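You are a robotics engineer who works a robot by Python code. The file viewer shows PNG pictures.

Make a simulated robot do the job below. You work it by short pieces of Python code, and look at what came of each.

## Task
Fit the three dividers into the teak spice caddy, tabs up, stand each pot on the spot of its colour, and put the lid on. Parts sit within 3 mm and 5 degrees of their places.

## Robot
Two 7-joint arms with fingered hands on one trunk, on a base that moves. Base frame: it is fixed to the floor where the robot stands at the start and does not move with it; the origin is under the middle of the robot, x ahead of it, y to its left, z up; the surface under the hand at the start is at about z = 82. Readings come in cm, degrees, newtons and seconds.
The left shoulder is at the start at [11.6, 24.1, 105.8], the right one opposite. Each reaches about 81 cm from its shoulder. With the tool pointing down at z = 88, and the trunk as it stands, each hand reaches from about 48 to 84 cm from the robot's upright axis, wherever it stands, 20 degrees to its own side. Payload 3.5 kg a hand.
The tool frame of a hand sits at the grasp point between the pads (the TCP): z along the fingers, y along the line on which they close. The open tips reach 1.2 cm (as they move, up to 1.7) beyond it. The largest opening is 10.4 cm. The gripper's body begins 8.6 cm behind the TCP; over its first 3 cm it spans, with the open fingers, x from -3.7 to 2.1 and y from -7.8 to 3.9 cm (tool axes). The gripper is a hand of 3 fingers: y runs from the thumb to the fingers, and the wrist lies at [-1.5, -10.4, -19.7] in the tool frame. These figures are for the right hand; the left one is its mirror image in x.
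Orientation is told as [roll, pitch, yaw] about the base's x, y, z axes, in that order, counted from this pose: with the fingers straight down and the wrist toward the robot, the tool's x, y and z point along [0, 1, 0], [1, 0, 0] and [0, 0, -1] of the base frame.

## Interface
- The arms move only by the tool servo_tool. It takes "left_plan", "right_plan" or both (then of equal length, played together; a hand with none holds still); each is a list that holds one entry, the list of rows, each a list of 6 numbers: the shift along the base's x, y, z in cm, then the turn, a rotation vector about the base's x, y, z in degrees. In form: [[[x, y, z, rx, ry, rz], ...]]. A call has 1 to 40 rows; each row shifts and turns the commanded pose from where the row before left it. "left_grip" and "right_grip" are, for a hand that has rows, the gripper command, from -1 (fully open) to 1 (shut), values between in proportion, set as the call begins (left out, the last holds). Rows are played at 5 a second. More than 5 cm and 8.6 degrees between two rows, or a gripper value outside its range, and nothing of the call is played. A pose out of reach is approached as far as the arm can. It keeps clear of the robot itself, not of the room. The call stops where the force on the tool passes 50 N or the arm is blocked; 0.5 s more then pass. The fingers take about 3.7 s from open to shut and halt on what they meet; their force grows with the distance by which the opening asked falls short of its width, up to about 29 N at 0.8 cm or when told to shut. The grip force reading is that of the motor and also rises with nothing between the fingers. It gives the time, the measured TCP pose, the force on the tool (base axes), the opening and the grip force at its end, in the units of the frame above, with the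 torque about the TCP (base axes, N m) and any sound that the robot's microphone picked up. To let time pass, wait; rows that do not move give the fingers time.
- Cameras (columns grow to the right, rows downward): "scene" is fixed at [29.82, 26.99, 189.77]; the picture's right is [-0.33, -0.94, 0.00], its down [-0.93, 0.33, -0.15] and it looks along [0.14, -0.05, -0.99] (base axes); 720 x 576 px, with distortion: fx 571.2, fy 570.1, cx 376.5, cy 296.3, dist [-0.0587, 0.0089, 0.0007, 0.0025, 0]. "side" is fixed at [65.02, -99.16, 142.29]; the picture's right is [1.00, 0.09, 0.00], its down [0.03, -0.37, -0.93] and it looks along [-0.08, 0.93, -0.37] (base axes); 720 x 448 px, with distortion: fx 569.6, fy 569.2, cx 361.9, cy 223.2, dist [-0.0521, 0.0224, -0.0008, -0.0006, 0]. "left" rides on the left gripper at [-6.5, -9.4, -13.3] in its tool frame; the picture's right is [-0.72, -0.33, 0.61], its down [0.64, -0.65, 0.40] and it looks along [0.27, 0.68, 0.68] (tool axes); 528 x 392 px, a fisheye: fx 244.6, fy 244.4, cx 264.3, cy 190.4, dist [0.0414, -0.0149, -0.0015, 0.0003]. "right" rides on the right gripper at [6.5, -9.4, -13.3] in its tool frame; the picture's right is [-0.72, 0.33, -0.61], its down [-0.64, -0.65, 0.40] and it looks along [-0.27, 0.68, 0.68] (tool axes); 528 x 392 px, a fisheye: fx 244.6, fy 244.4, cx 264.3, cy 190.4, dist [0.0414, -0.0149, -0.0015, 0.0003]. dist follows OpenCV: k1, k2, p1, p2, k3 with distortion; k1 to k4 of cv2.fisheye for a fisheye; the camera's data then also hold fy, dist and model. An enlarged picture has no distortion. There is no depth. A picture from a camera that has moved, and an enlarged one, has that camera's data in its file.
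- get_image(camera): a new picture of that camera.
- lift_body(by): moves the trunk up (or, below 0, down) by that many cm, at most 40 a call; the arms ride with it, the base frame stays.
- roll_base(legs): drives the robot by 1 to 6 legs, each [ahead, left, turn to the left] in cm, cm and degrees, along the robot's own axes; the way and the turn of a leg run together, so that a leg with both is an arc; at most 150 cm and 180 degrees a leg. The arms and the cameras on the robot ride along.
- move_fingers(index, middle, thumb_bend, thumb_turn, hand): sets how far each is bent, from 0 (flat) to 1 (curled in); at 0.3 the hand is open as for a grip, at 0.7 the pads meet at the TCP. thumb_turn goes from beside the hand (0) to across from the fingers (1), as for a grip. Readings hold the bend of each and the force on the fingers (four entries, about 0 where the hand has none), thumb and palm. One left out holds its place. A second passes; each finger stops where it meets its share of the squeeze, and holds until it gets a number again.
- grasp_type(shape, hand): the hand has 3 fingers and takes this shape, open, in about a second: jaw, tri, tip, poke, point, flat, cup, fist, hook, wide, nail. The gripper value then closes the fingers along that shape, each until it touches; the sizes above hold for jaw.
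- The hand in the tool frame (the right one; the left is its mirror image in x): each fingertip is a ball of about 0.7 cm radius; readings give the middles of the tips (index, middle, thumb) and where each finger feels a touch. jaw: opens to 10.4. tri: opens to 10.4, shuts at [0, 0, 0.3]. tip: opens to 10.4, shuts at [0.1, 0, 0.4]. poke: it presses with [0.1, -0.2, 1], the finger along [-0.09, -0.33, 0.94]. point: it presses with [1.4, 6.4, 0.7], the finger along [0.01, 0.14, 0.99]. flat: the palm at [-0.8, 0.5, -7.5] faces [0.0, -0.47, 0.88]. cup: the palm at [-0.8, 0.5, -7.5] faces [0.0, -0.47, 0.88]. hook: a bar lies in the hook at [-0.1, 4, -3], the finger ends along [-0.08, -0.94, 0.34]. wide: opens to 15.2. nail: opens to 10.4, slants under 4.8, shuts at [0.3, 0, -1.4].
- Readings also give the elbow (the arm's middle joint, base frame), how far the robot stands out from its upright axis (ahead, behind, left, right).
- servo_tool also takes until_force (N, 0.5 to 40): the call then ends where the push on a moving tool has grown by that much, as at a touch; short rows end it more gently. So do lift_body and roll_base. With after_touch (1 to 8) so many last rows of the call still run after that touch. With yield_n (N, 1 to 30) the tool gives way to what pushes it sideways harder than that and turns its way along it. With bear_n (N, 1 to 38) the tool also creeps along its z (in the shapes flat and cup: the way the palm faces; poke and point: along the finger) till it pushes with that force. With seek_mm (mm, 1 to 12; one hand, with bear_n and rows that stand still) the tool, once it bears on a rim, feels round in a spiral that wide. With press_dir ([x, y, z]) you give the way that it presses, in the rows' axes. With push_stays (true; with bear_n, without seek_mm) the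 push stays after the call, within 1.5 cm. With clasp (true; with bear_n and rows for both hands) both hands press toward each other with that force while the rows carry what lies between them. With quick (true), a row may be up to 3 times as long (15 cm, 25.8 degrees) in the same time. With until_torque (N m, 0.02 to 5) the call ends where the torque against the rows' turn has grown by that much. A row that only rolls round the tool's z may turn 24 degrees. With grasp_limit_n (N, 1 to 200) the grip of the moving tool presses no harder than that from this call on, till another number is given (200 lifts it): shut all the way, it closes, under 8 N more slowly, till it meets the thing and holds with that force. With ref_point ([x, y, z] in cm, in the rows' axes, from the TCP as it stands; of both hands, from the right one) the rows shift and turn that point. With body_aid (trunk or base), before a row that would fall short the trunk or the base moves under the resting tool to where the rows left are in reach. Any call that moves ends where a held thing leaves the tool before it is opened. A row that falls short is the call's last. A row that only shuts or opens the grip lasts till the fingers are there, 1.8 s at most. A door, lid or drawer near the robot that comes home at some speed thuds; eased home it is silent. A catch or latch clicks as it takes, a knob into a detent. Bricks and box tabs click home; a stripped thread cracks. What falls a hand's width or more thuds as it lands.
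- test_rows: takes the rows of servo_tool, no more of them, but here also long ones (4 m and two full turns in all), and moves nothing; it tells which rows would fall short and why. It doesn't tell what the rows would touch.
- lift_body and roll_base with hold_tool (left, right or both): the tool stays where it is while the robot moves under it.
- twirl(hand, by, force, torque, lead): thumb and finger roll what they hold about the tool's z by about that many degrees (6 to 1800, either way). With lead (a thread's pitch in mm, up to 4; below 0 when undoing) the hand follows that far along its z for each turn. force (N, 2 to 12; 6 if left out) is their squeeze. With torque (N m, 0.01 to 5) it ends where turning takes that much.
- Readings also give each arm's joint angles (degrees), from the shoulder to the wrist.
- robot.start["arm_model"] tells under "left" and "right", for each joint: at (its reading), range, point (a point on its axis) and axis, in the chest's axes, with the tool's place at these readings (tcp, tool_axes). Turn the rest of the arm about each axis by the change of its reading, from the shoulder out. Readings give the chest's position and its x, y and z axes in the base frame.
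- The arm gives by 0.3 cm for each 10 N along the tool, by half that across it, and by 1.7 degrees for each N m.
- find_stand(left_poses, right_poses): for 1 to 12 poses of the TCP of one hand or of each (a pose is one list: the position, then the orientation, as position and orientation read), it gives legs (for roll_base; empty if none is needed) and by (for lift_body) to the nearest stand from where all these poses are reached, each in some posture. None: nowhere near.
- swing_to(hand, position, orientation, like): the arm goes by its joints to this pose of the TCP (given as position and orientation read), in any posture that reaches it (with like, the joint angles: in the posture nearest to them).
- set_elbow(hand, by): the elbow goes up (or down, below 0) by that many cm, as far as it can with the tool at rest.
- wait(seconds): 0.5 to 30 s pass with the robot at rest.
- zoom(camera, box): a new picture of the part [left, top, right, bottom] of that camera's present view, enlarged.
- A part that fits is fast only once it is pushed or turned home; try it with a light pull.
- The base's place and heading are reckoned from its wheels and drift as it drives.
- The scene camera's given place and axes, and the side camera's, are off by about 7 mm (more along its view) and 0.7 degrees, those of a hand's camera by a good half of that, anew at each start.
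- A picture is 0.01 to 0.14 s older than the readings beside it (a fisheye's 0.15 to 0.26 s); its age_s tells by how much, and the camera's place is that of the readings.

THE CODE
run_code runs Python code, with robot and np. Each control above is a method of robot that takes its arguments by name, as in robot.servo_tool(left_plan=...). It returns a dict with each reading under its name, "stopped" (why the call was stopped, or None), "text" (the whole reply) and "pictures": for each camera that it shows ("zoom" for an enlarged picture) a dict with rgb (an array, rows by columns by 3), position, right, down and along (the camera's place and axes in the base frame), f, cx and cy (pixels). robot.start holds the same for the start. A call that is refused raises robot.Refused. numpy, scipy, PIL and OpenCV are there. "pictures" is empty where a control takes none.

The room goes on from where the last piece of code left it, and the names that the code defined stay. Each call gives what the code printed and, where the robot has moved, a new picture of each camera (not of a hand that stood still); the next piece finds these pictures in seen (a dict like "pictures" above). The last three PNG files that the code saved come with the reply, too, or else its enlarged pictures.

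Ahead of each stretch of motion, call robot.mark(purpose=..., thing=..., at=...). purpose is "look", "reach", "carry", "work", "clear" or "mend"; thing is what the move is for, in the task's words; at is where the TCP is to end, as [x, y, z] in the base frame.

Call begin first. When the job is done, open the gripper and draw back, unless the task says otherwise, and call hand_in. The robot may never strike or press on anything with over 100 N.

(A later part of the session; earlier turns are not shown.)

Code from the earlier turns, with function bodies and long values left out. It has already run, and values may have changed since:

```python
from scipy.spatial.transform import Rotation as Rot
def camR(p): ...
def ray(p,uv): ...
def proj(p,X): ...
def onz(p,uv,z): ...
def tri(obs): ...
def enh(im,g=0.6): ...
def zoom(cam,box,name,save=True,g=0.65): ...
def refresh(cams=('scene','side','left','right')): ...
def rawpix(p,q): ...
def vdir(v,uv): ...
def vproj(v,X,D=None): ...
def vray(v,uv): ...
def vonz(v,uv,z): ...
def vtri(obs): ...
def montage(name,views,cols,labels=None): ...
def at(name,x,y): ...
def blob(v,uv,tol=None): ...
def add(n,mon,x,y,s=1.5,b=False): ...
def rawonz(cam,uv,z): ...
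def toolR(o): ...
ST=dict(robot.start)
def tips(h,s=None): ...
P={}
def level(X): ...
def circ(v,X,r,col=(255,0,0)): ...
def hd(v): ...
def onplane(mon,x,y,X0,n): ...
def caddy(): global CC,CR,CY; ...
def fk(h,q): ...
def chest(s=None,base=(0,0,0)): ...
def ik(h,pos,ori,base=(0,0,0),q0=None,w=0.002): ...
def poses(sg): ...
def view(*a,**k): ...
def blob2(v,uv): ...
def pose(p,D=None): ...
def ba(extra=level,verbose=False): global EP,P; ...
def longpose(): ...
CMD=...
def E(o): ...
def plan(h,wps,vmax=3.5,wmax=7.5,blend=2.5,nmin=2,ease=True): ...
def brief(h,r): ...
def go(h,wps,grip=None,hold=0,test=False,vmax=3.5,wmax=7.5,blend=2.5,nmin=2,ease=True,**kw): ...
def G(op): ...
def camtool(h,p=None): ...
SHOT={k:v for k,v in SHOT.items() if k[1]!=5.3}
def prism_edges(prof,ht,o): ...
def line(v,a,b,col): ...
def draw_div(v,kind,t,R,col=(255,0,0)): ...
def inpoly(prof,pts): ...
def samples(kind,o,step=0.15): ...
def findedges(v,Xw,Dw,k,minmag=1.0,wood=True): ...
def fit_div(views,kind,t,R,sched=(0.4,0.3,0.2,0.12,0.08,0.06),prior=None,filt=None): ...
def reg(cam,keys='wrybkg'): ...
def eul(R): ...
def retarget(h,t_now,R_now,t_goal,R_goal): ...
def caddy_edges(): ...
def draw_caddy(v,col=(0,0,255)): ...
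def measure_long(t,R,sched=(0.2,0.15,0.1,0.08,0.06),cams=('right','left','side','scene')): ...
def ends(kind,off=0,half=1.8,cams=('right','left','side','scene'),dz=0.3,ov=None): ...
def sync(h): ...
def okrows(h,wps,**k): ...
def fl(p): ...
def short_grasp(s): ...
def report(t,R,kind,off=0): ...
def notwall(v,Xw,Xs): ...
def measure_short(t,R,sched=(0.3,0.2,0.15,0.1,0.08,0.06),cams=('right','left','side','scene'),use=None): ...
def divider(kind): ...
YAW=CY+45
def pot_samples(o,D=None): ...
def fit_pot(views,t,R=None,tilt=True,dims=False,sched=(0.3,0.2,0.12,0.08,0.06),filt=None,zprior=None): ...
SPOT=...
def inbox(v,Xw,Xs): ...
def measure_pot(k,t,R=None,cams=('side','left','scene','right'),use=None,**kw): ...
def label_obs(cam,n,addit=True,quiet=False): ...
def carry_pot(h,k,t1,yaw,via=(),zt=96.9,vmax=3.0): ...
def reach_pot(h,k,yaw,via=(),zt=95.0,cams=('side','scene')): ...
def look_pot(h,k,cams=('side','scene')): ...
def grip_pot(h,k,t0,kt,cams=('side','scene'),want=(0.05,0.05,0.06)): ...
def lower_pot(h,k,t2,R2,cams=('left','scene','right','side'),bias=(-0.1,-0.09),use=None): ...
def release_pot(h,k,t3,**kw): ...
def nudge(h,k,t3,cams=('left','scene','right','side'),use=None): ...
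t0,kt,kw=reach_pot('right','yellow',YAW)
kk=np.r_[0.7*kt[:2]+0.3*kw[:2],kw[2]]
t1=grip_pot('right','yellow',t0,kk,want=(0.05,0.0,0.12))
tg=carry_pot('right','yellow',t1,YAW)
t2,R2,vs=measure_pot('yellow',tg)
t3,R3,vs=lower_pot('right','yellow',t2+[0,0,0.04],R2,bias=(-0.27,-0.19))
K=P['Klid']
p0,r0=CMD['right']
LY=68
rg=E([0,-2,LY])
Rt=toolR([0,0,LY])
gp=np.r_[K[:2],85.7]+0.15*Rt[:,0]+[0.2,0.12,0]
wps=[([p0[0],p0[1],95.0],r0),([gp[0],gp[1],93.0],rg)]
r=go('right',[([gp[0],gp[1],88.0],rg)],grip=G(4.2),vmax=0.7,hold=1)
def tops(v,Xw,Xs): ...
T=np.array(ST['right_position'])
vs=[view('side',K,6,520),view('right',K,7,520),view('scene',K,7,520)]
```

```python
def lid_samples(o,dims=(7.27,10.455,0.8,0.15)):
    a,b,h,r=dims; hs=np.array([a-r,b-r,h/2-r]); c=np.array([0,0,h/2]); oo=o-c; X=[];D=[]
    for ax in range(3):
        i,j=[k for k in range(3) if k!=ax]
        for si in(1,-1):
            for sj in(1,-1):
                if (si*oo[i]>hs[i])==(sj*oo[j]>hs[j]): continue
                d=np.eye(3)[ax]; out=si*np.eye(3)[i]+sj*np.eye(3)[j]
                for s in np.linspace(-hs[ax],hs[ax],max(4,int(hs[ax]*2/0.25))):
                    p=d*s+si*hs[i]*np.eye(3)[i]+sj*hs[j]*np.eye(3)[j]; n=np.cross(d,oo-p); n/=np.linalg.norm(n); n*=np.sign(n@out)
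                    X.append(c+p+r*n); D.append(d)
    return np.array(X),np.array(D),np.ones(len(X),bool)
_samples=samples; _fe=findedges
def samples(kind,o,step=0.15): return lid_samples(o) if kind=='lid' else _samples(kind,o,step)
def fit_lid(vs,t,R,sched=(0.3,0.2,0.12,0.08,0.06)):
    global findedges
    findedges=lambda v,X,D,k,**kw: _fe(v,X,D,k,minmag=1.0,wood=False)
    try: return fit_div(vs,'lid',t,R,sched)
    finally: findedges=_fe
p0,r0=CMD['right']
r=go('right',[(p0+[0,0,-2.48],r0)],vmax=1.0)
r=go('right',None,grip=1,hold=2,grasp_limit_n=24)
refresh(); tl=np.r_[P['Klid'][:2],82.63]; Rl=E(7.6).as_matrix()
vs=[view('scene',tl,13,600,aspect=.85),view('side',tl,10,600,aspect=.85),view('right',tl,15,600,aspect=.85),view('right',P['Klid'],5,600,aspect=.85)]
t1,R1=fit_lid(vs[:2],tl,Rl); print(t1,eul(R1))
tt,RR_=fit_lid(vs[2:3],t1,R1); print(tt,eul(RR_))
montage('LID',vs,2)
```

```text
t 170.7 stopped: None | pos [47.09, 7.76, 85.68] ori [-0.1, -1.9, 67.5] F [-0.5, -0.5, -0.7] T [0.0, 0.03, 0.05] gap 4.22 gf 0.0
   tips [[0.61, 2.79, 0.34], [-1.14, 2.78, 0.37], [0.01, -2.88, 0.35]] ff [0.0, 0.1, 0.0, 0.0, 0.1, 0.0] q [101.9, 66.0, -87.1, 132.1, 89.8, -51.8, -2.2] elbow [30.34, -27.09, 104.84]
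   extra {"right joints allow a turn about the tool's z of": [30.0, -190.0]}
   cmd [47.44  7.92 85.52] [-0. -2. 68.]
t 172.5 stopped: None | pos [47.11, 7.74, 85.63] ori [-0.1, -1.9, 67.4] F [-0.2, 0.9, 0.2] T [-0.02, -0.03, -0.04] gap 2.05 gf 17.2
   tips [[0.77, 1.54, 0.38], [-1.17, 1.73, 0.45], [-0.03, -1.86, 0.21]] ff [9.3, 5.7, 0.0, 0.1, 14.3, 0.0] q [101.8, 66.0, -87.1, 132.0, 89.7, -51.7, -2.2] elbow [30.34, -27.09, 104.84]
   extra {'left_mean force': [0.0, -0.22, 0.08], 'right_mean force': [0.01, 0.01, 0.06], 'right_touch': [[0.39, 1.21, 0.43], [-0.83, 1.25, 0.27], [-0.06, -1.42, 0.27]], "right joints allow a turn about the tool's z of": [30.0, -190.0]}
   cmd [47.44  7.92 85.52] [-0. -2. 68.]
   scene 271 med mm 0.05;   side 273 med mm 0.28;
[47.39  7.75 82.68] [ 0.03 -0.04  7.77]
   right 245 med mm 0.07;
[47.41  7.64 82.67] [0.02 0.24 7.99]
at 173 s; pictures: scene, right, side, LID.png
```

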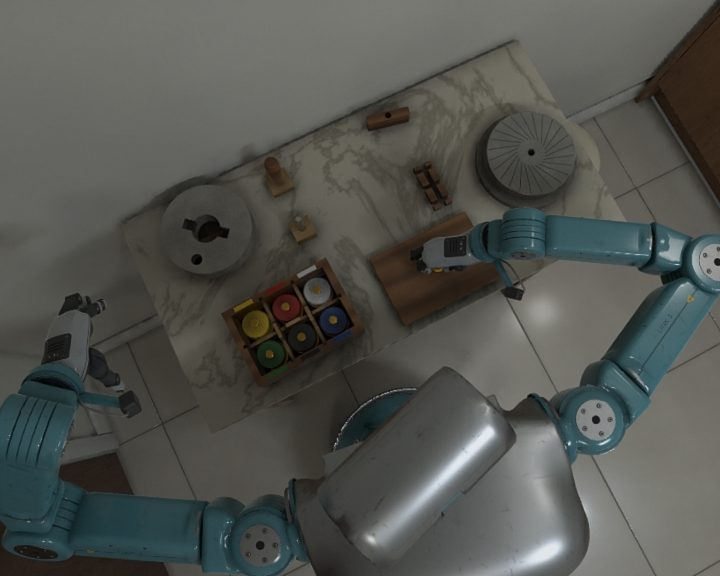

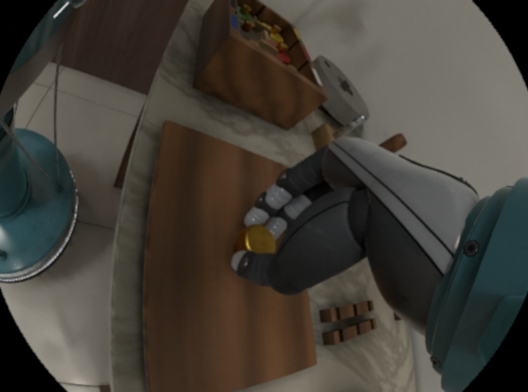

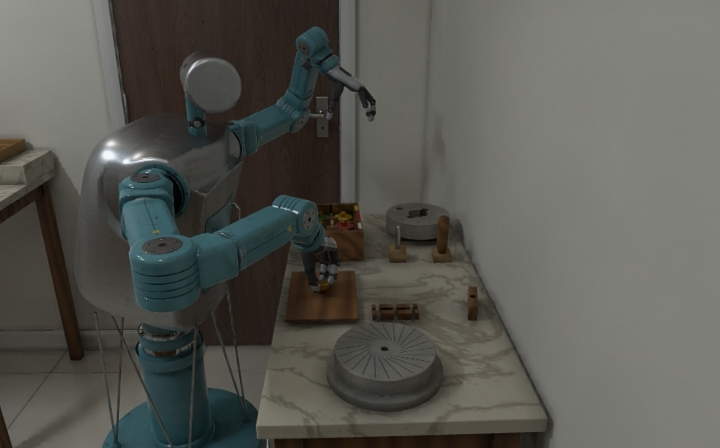

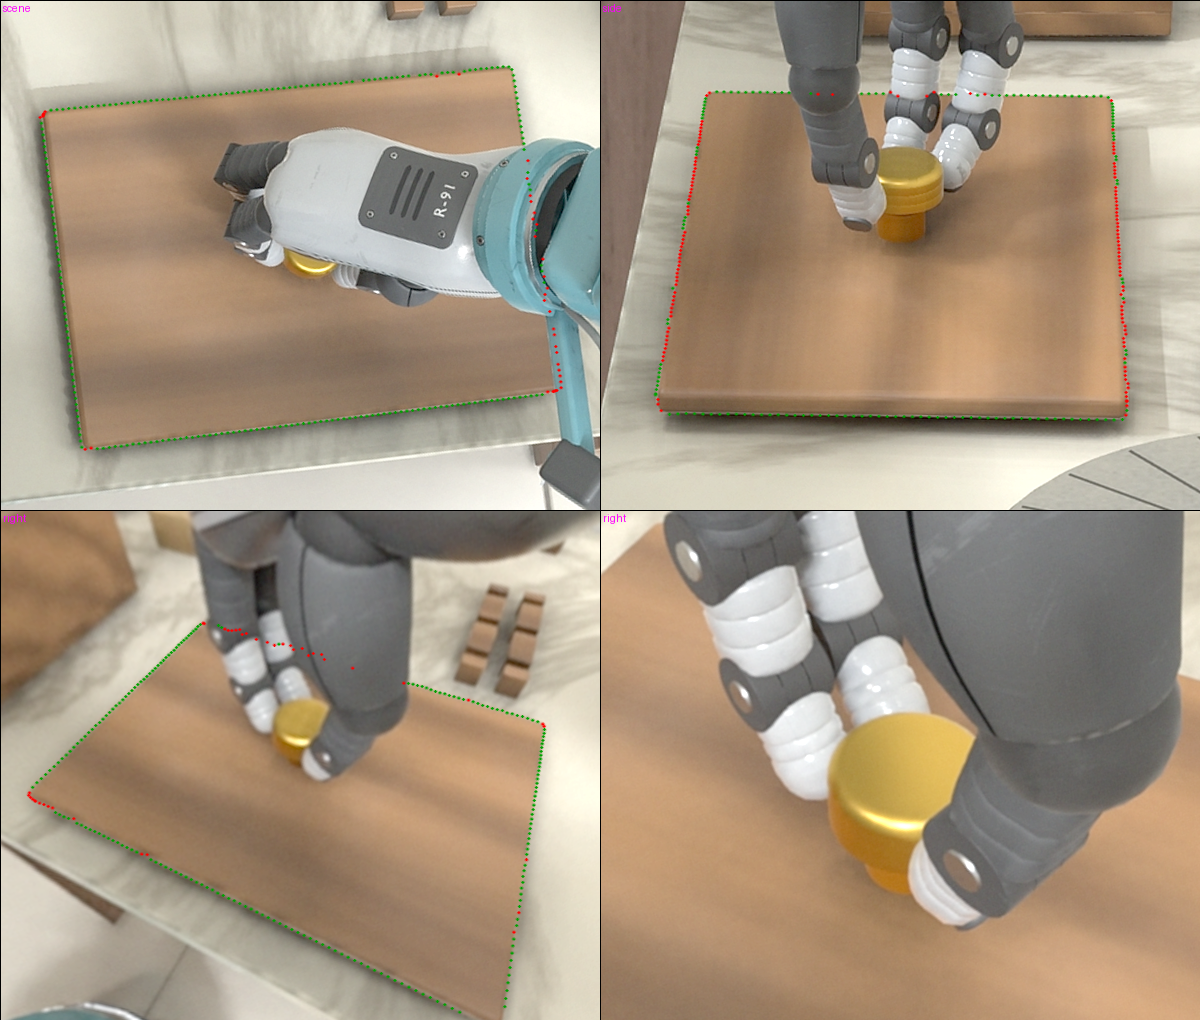

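```python
Rg=CR.copy(); tg=CC+[0,0,1.3]
p,rr=retarget('right',t1,R1,tg,Rg); p0,r0=CMD['right']
wps=[([p0[0],p0[1],96.0],r0),([p[0],p[1],96.0],rr),(p,rr)]
okrows('right',wps,vmax=2.8)
robot.mark(purpose='carry',thing='lid',at=fl(p-[0,0,1.3]))
r=go('right',wps,hold=2,vmax=2.8)
def measure_lid(t,R,sched=(0.4,0.3,0.2,0.12,0.08,0.06),use=(0,1,2)):
    refresh(); SHOT[('left',ST['time_s'])]=np.array([0,.03,.01,0,-.03,.04])
    vs=[view('scene',t,13,600,aspect=.85),view('side',t,9,600,aspect=.85),view('left',t,14,600,aspect=.85),view('right',t,16,600,aspect=.85)]
    t,R=fit_lid([vs[i] for i in use],t,R,sched); print('lid off',(t-CC)@CR,'ang',eul(CR.T@R)); montage('LID',vs,2); return t,R,vs
t2,R2,vs=measure_lid(tg,Rg)
tt,RR_=fit_lid(vs[3:],t2,R2); print('right only',(tt-CC)@CR,eul(CR.T@RR_)); montage('LID',vs,2)
```

```text
t 176.4 stopped: None | pos [45.65, 35.83, 94.48] ori [0.0, -2.1, 69.5] F [0.2, 0.7, -2.7] T [0.0, 0.03, 0.02] gap 1.96 gf 24.0
   tips [[0.63, 1.45, 0.39], [-1.19, 1.78, 0.35], [0.01, -1.78, 0.3]] ff [12.5, 8.0, 0.0, 0.0, 19.2, 0.0] q [118.2, 9.4, -86.6, 108.6, 81.8, -57.9, 36.1] elbow [44.98, -3.02, 112.58]
   extra {'left_mean force': [0.64, -0.06, -0.15], 'right_mean force': [0.04, 0.06, -2.89], 'right_touch': [[0.37, 1.21, 0.39], [-1.01, 1.34, 0.29], [-0.11, -1.31, 0.33]], "right joints allow a turn about the tool's z of": [110.0, -110.0]}
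   cmd [45.75 35.94 94.08] [ 0.02 -1.95 69.63]
   scene 258 med mm 0.04;   side 227 med mm 0.14;   left 199 med mm 0.54;
lid off [0.27 0.   1.46] ang [0.87 0.37 0.16]
   right 246 med mm 0.06;
right only [0.26 0.12 1.38] [0.8  0.61 0.34]
at 176 s; pictures: scene, right, side, LID.png
```

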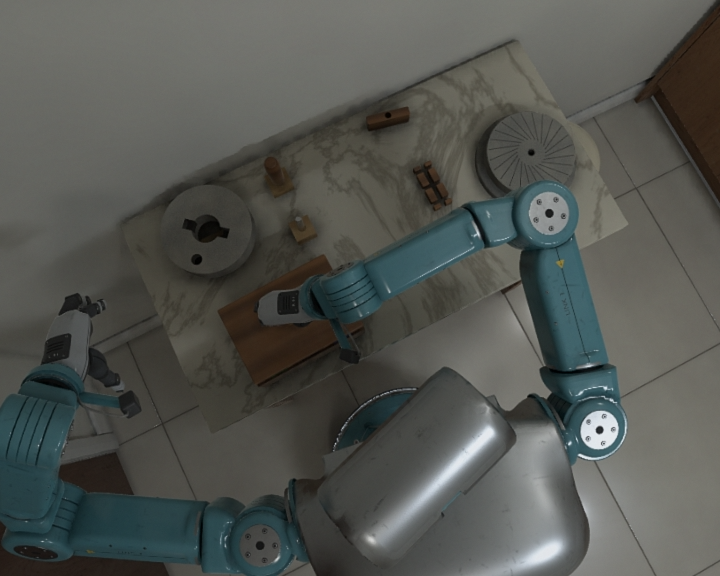

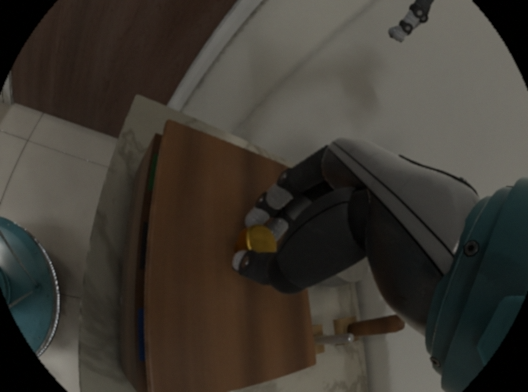

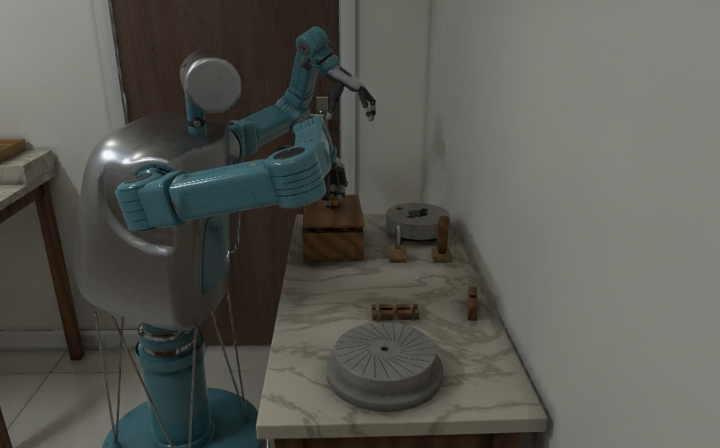

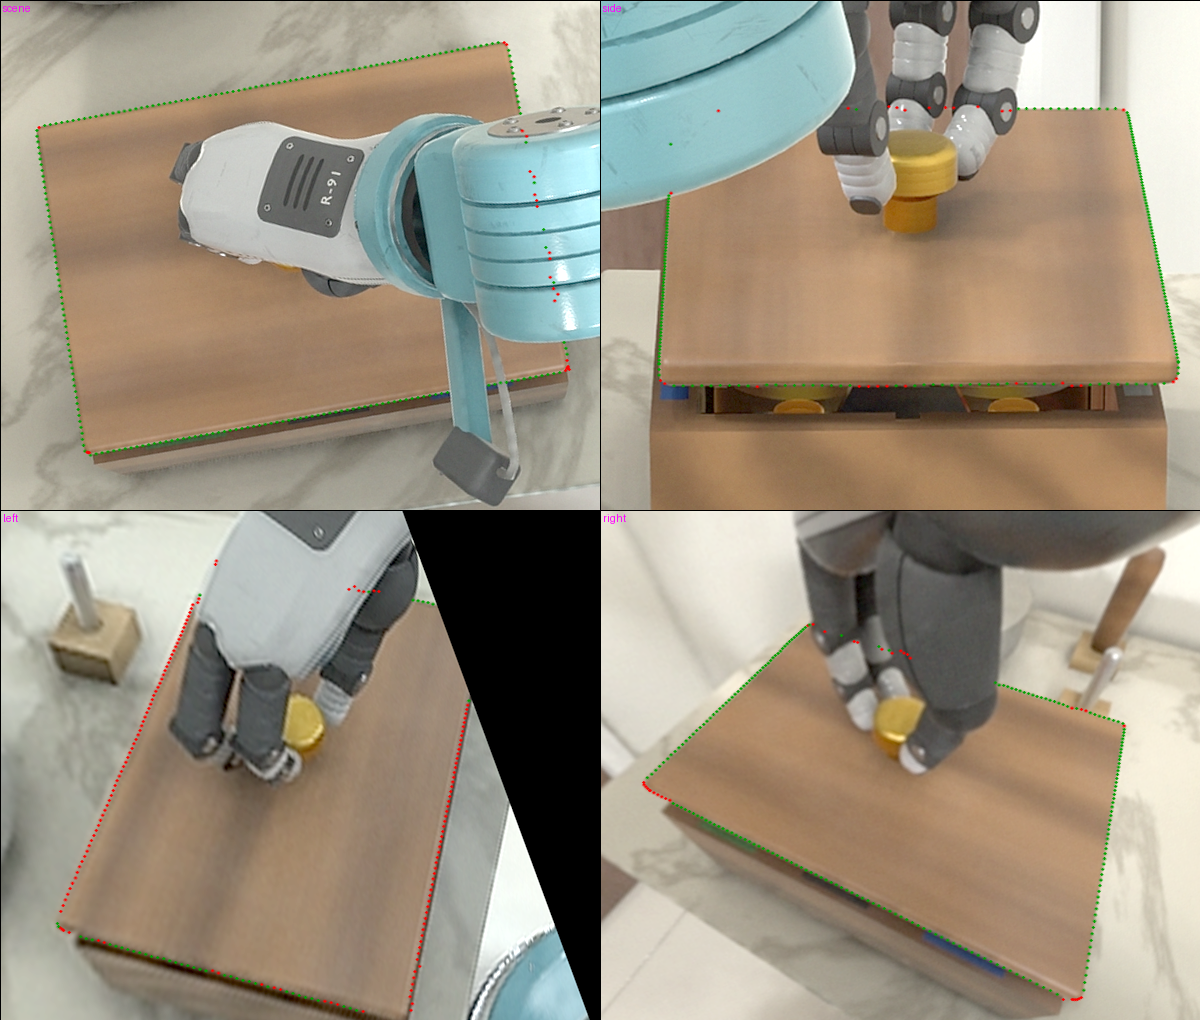

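```python
refresh()
t2,R2,vs=measure_lid(t2,R2)
print(t2, CC, CMD['right'][0])
```

```text
   scene 263 med mm 0.04;   side 223 med mm 0.23;   left 195 med mm 0.54;
lid off [0.27 0.01 1.46] ang [0.89 0.36 0.15]
[45.97 35.81 91.4 ] [45.7  35.76 89.94] [45.75 35.94 94.08]
at 176 s; pictures: LID.png
```

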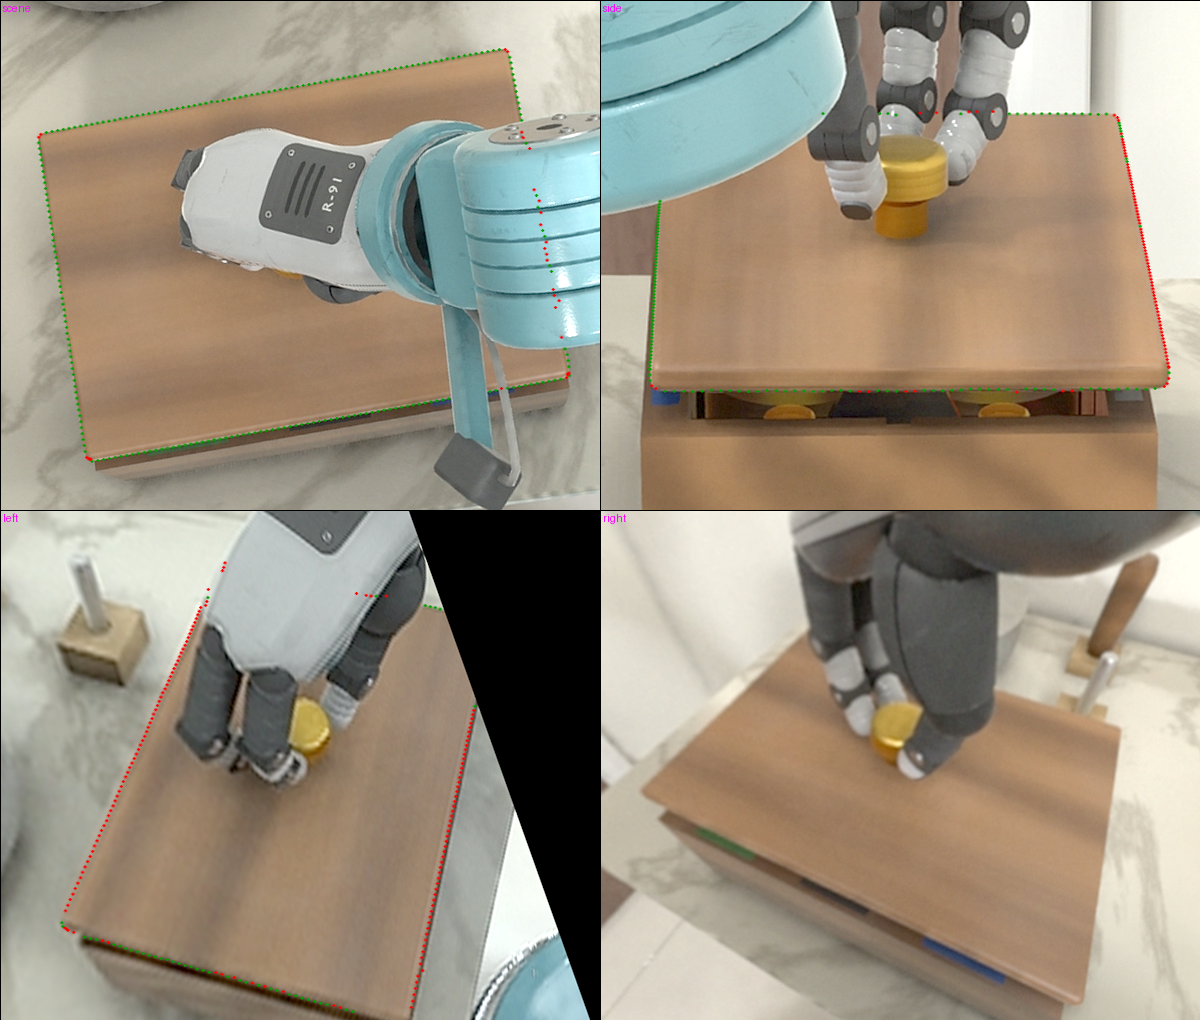

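```python
p,rr=retarget('right',t2,R2,CC+CR@np.array([0.03,0,0.85]),CR)
pe,_=retarget('right',t2,R2,CC,CR)
robot.mark(purpose='carry',thing='lid',at=fl(pe))
go('right',[(p,rr)],hold=1,vmax=0.5)
t3,R3,vs=measure_lid(CC+[0,0,0.85],CR)
```

```text
t 177.3 stopped: None | pos [45.26, 35.72, 93.67] ori [-0.9, -1.1, 69.5] F [-0.5, 0.4, -3.1] T [-0.01, 0.01, 0.02] gap 1.96 gf 24.4
   tips [[0.63, 1.45, 0.39], [-1.19, 1.78, 0.35], [0.01, -1.78, 0.3]] ff [12.8, 8.0, 0.0, 0.1, 19.1, 0.0] q [118.4, 8.7, -87.4, 109.1, 80.7, -58.5, 37.1] elbow [44.87, -2.44, 112.43]
   extra {'right_touch': [[0.41, 1.2, 0.42], [-0.97, 1.3, 0.31], [-0.13, -1.27, 0.31]], "right joints allow a turn about the tool's z of": [110.0, -110.0]}
   cmd [45.49 35.93 93.47] [-0.73 -1.36 69.5 ]
   scene 271 med mm 0.07;   side 237 med mm 0.15;   left 162 med mm 0.66;
lid off [-0.01 -0.07  0.7 ] ang [-1.01 -0.13  0.17]
at 177 s; pictures: scene, right, side, LID.png
```

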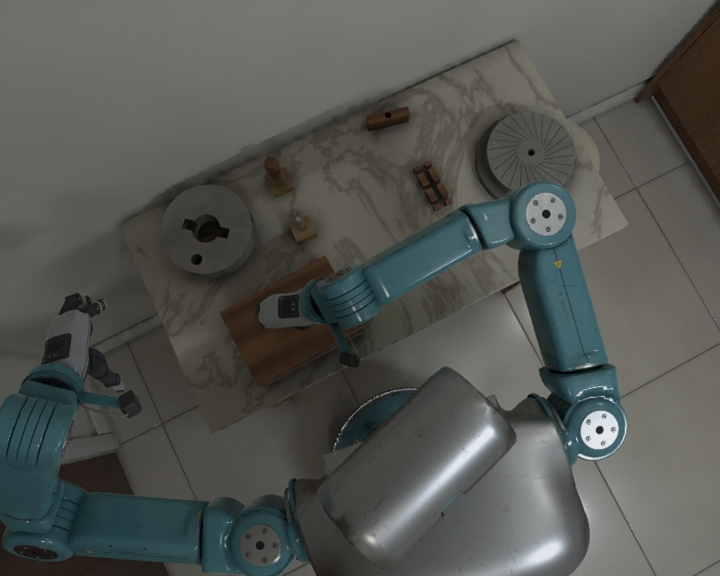

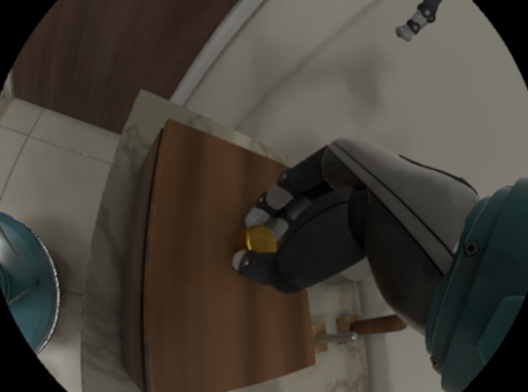

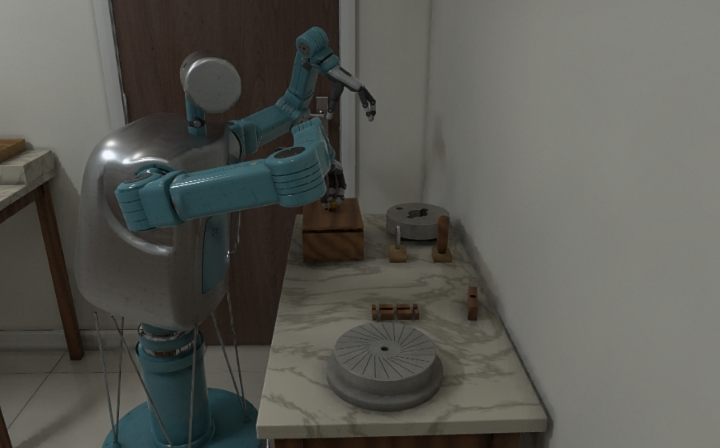

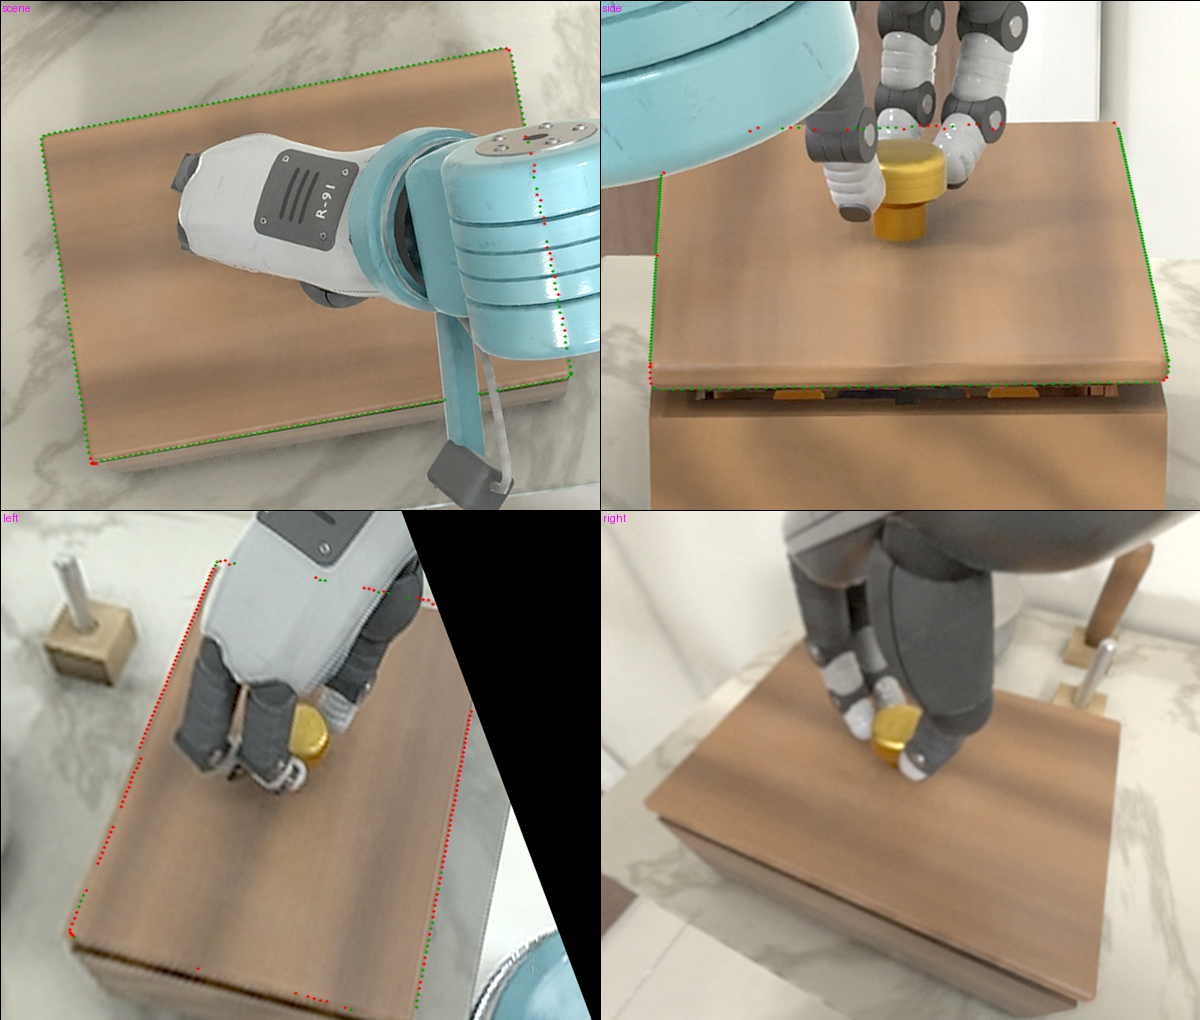

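```python
t3,R3,vs=measure_lid(CC+[0,0,0.8],CR@Rot.from_euler('xyz',[0,0,0.1],degrees=True).as_matrix(),sched=(0.25,0.2,0.12,0.08,0.06),use=(0,1))
t3b,R3b,vs=measure_lid(t3,R3,sched=(0.2,0.12,0.08,0.06),use=(0,1,2))
```

```text
scene 272 med mm 0.08;   side 250 med mm 0.16;
lid off [-0.02 -0.08  0.77] ang [-0.67 -0.1   0.22]
   scene 269 med mm 0.08;   side 248 med mm 0.17;   left 156 med mm 0.69;
lid off [-0.02 -0.08  0.77] ang [-0.66 -0.1   0.24]
at 177 s; pictures: LID.png
```

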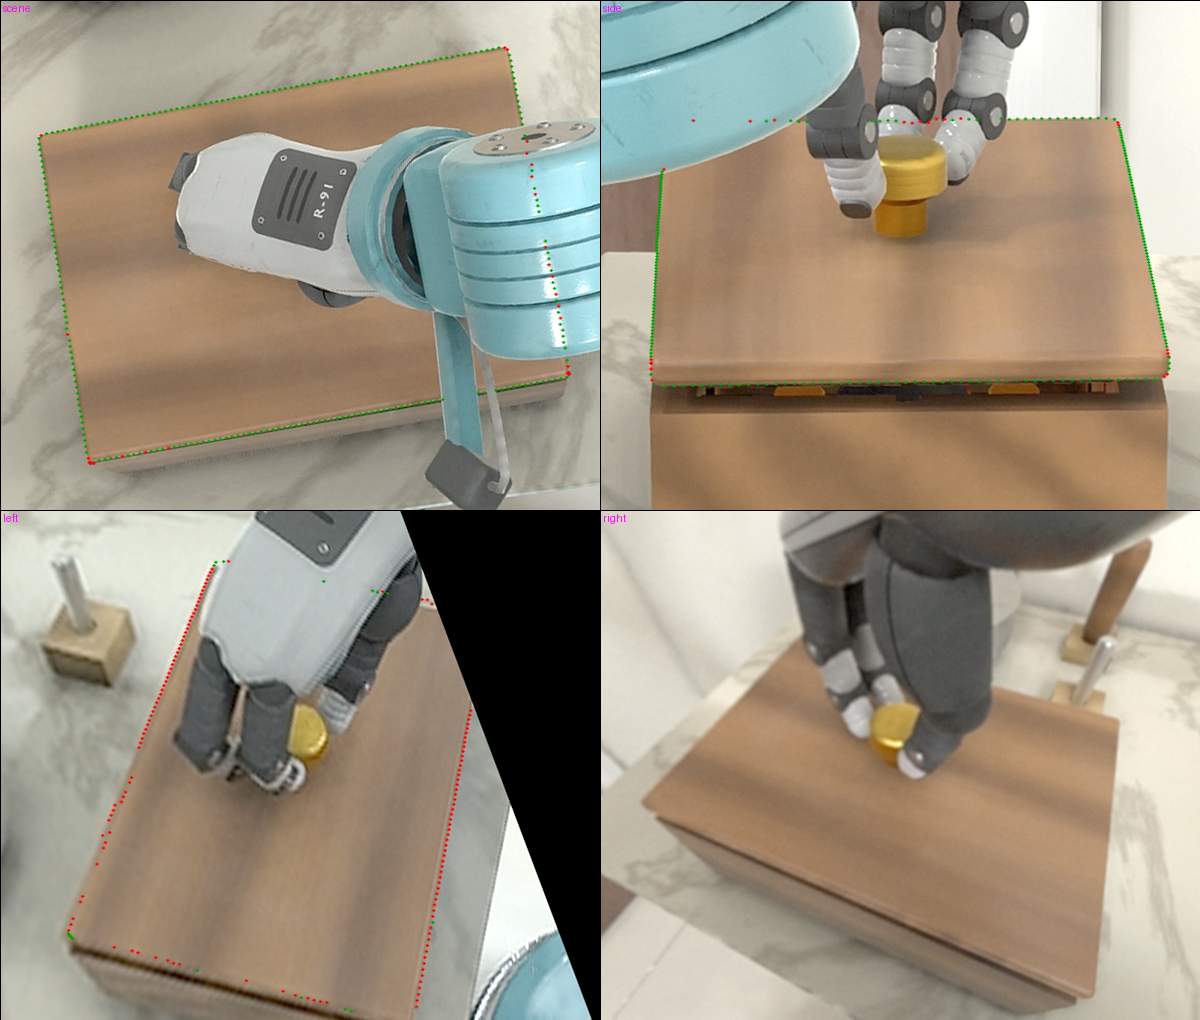

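```python
p0,r0=CMD['right']
go('right',[(p0+CR@np.array([0.02,0.05,-1.0]),r0)],hold=2,vmax=0.3,until_force=6)
t4,R4,vs=measure_lid(CC+[0,0,0.1],CR)
```

```text
t 179.0 stopped: None | pos [45.21, 35.9, 92.87] ori [-0.9, -1.4, 69.4] F [0.6, 1.9, 2.3] T [0.01, -0.01, -0.04] gap 1.96 gf 23.5
   tips [[0.69, 1.5, 0.41], [-1.08, 1.68, 0.31], [0.01, -1.78, 0.3]] ff [14.3, 10.8, 0.0, 0.0, 20.7, 0.0] q [117.6, 8.6, -88.1, 109.6, 79.1, -58.1, 38.1] elbow [45.04, -2.48, 112.08]
   extra {'left_mean force': [0.31, -0.21, -0.1], 'right_mean force': [1.11, 0.91, 2.09], 'right_touch': [[0.38, 1.12, 0.41], [-0.88, 1.26, 0.35], [-0.04, -1.35, 0.28]], "right joints allow a turn about the tool's z of": [110.0, -110.0]}
   cmd [45.5  35.99 92.47] [-0.73 -1.36 69.5 ]
   scene 274 med mm 0.24;   side 235 med mm 0.13;   left 209 med mm 0.35;
lid off [-0.01  0.07 -0.01] ang [0.42 0.14 0.41]
at 179 s; pictures: scene, right, side, LID.png
```

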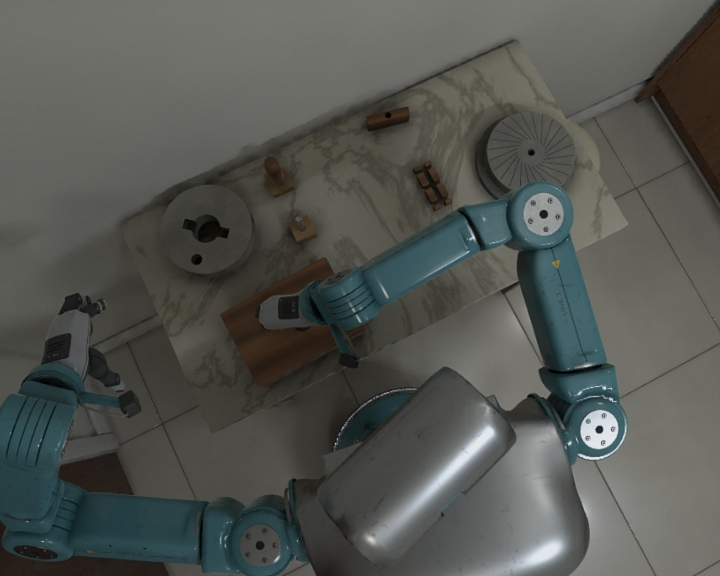

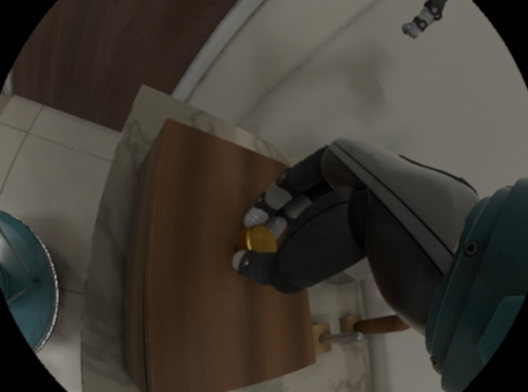

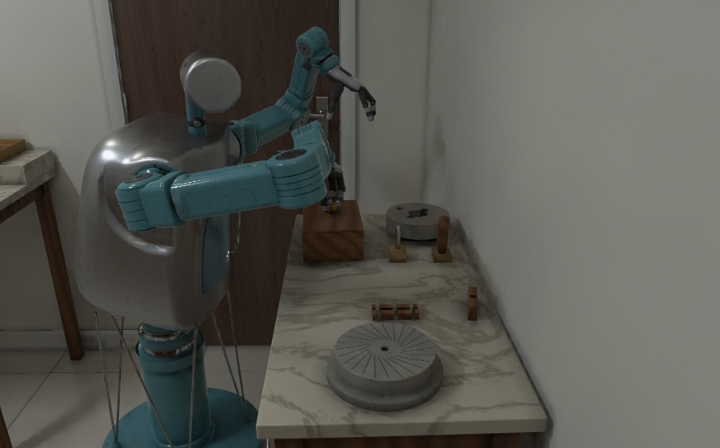

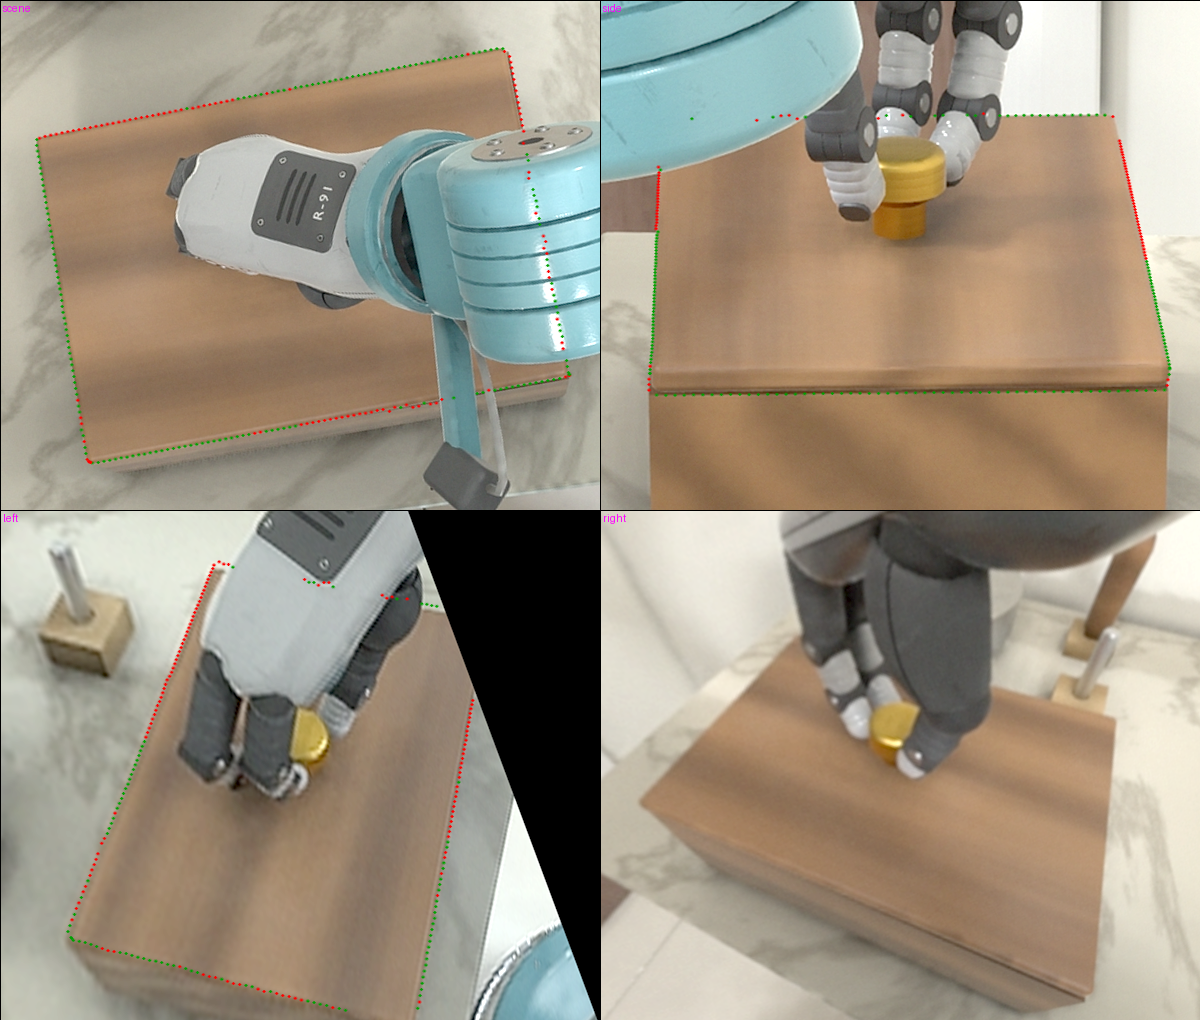

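```python
p0,r0=CMD['right']
robot.mark(purpose='work',thing='lid',at=fl(np.array(ST['right_position'])-[0,0,0.1]))
r=go('right',[(p0+np.array([0,0,-0.4]),r0)],hold=2,vmax=0.2,until_force=9)
print(r['text'][:1200])
refresh()
vs=[view('scene',CC,13,600,aspect=.85),view('side',CC,9,600,aspect=.85),view('left',CC,14,600,aspect=.85),view('right',CC,16,600,aspect=.85)]
montage('LID',vs,2)
```

```text
t 180.4 stopped: None | pos [45.3, 35.79, 92.99] ori [-0.8, -1.6, 69.2] F [1.5, 1.8, 9.6] T [0.03, -0.03, -0.04] gap 1.97 gf 23.1
   tips [[0.69, 1.5, 0.41], [-1.08, 1.68, 0.31], [0.01, -1.78, 0.3]] ff [14.7, 11.3, 0.0, 0.0, 22.3, 0.0] q [117.4, 8.7, -88.2, 109.7, 78.7, -57.9, 38.2] elbow [45.12, -2.49, 111.93]
   extra {'left_mean force': [0.24, -0.43, 0.11], 'right_mean force': [1.01, 0.69, 10.3], 'right_touch': [[0.35, 1.22, 0.31], [-0.93, 1.31, 0.25], [-0.16, -1.23, 0.35]], "right joints allow a turn about the tool's z of": [110.0, -110.0]}
   cmd [45.5  35.99 92.07] [-0.73 -1.36 69.5 ]
time_s: 180.4
left_position: [47.61, 59.32, 110.96]
left_orientation: [0.0, 0.0, -0.2]
left_wrist_force: [0.8, 1.1, 0.3]
left_mean force: [0.24, -0.43, 0.11]
left_wrist_torque: [-0.02, -0.03, 0.01]
left_finger_gap: 10.36
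left_finger_force: 0.0
left_shape: jaw
left_bend: [0.3, 0.3, 0.3, 0.97]
left_finger forces: [0.0, 0.0, 0.0, 0.0, 0.1, 0.0]
left_fingertips: [[-0.65, 5.83, 0.26], [1.03, 5.83, 0.37], [0.0, -5.88, 0.2]]
left_joint angles: [107.3, 69.8, -33.8, 116.0, 89.1, -115.2, 40.2]
left_elbow: [27.41, 74.97, 108.39]
right_position: [45.3, 35.79, 92.99]
right_orientation: [-0.8, -1.6, 69.2]
right_wrist_force: [1.5, 1.8, 9.6]
right_mean force: [1.01, 0.69, 10.3]
right_wrist_torque: [0.03, -0.03, -0.04]
right_finger_gap: 1.97
right_finger_force: 23.1
right_shape: jaw
right_bend: [0.64, 0.63, 0.61, 1.0]
right_finger forces: [14.7, 11.3, 0.0, 0.0, 22.3, 0.0]
right_fingertips: [[0.69, 1.5, 0.41], [-1.08, 1.68, 0.31], [0.01, -1.78, 0.3]]
right_touch: [[0.35, 1.22, 0.31], [-0.93, 1.31, 0.25], [-0.16, -1.23, 0.35]]
right_joint angles: [117.4, 8.7, -88.2, 109.7, 78.7, -57.9, 38.2]
right_elbow: [45.12, -2.49, 111.93]
right joints allow a turn about the tool's z of: [110.0, -110.0]
trunk tra
at 180 s; pictures: scene, side, LID.png
```

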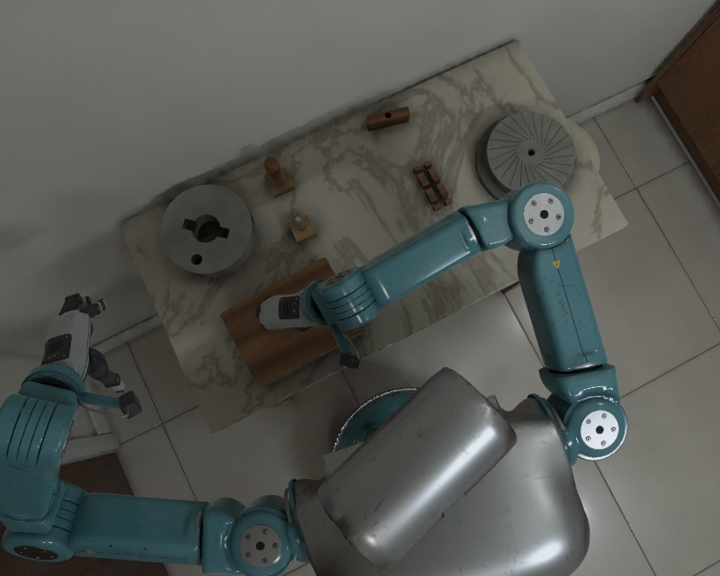

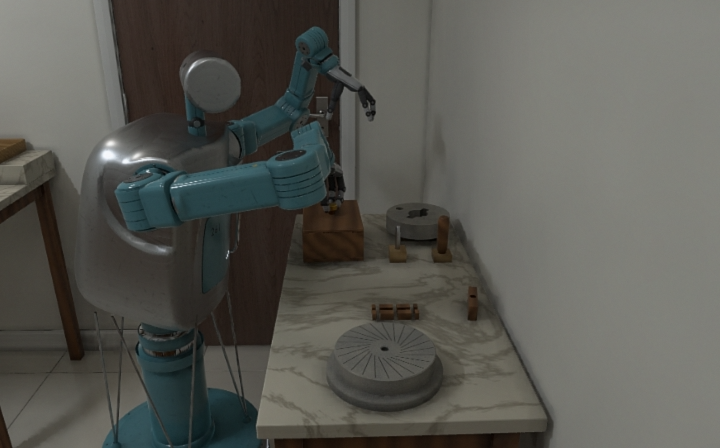

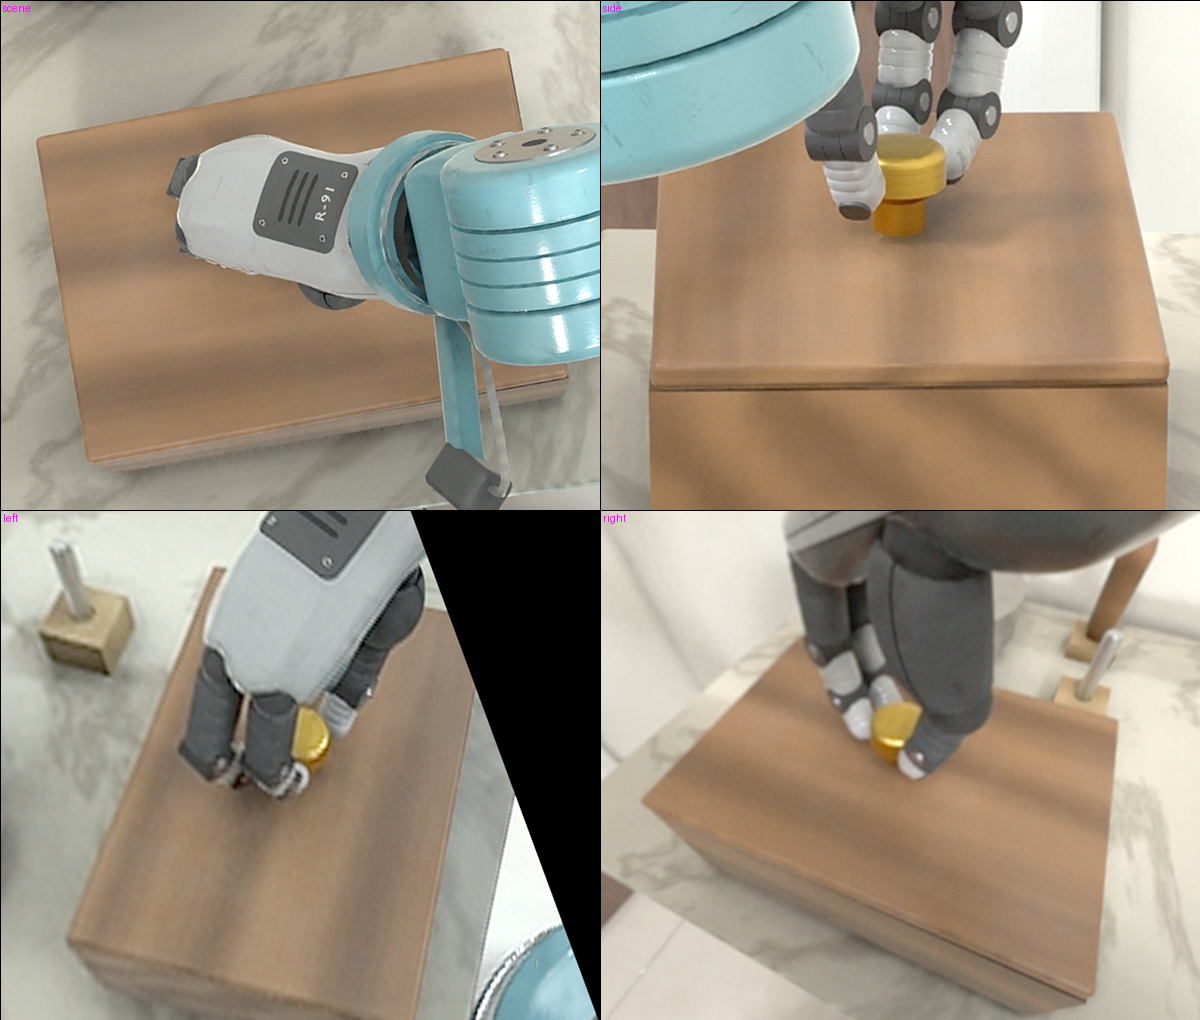

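```python
p0,r0=CMD['right']
pend=np.array([47.0,14.0,107.0])
wps=[(p0+np.array([0,0,0.45+7.0]),r0),(pend,E(45))]
robot.mark(purpose='clear',thing='lid',at=fl(pend))
r=go('right',[(p0+np.array([0,0,0.45]),r0)],grip=G(5.0),hold=3,vmax=0.45,nmin=1,ease=False)
if ST['right_finger_gap']>3.6 and max(ST['right_finger forces'])<1.5:
    go('right',wps,test=True)
    r=go('right',wps,grip=-1,hold=1)
refresh()
vs=[view('scene',CC,13,600,aspect=.85),view('side',CC,9,600,aspect=.85),view('left',CC,14,600,aspect=.85),view('right',CC,16,600,aspect=.85)]
montage('END',vs,2)
t5,R5,vs=measure_lid(CC+[0,0.05,0.0],CR,sched=(0.2,0.12,0.08,0.06))
```

```text
t 181.8 stopped: None | pos [45.13, 35.77, 92.9] ori [-0.9, -1.3, 69.4] F [0.1, 0.3, 0.1] T [0.01, -0.02, 0.02] gap 4.91 gf 0.0
   tips [[0.67, 3.2, 0.39], [-1.08, 3.25, 0.32], [0.04, -3.35, 0.31]] ff [0.0, 0.0, 0.0, 0.0, 0.1, 0.0] q [117.3, 8.6, -88.2, 109.8, 78.8, -58.1, 38.2] elbow [45.12, -2.49, 111.93]
   extra {'left_mean force': [0.12, -0.14, 0.16], 'right_mean force': [0.2, 0.04, 0.27], "right joints allow a turn about the tool's z of": [110.0, -110.0]}
   cmd [45.5  35.99 92.52] [-0.73 -1.36 69.5 ]
11 rows: every row is in reach
right fingertips at the last pose, as now bent (base frame): [[48.6, 16.4, 106.9], [49.8, 15.2, 106.9], [44.4, 11.4, 107.0]]
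t 184.4 stopped: None | pos [46.82, 13.79, 107.33] ori [-0.3, 0.0, 44.7] F [0.2, 0.4, 0.4] T [-0.04, 0.0, 0.01] gap 9.69 gf 0.0
   tips [[0.62, 5.81, 0.3], [-1.14, 5.92, 0.45], [-0.05, -5.99, 0.23]] ff [0.0, 0.0, 0.0, 0.0, 0.1, 0.0] q [132.2, 44.9, -74.0, 121.5, 102.5, -78.9, 38.7] elbow [35.87, -20.19, 116.87]
   extra {"right joints allow a turn about the tool's z of": [170.0, -150.0]}
   cmd [ 47.  14. 107.] [ 0.  0. 45.]
   scene 283 med mm 0.13;   side 284 med mm 0.08;   left 230 med mm 0.47;
lid off [-0.04  0.04 -0.  ] ang [0.37 0.2  0.65]
at 192 s; pictures: scene, right, side, END.png, LID.png
```

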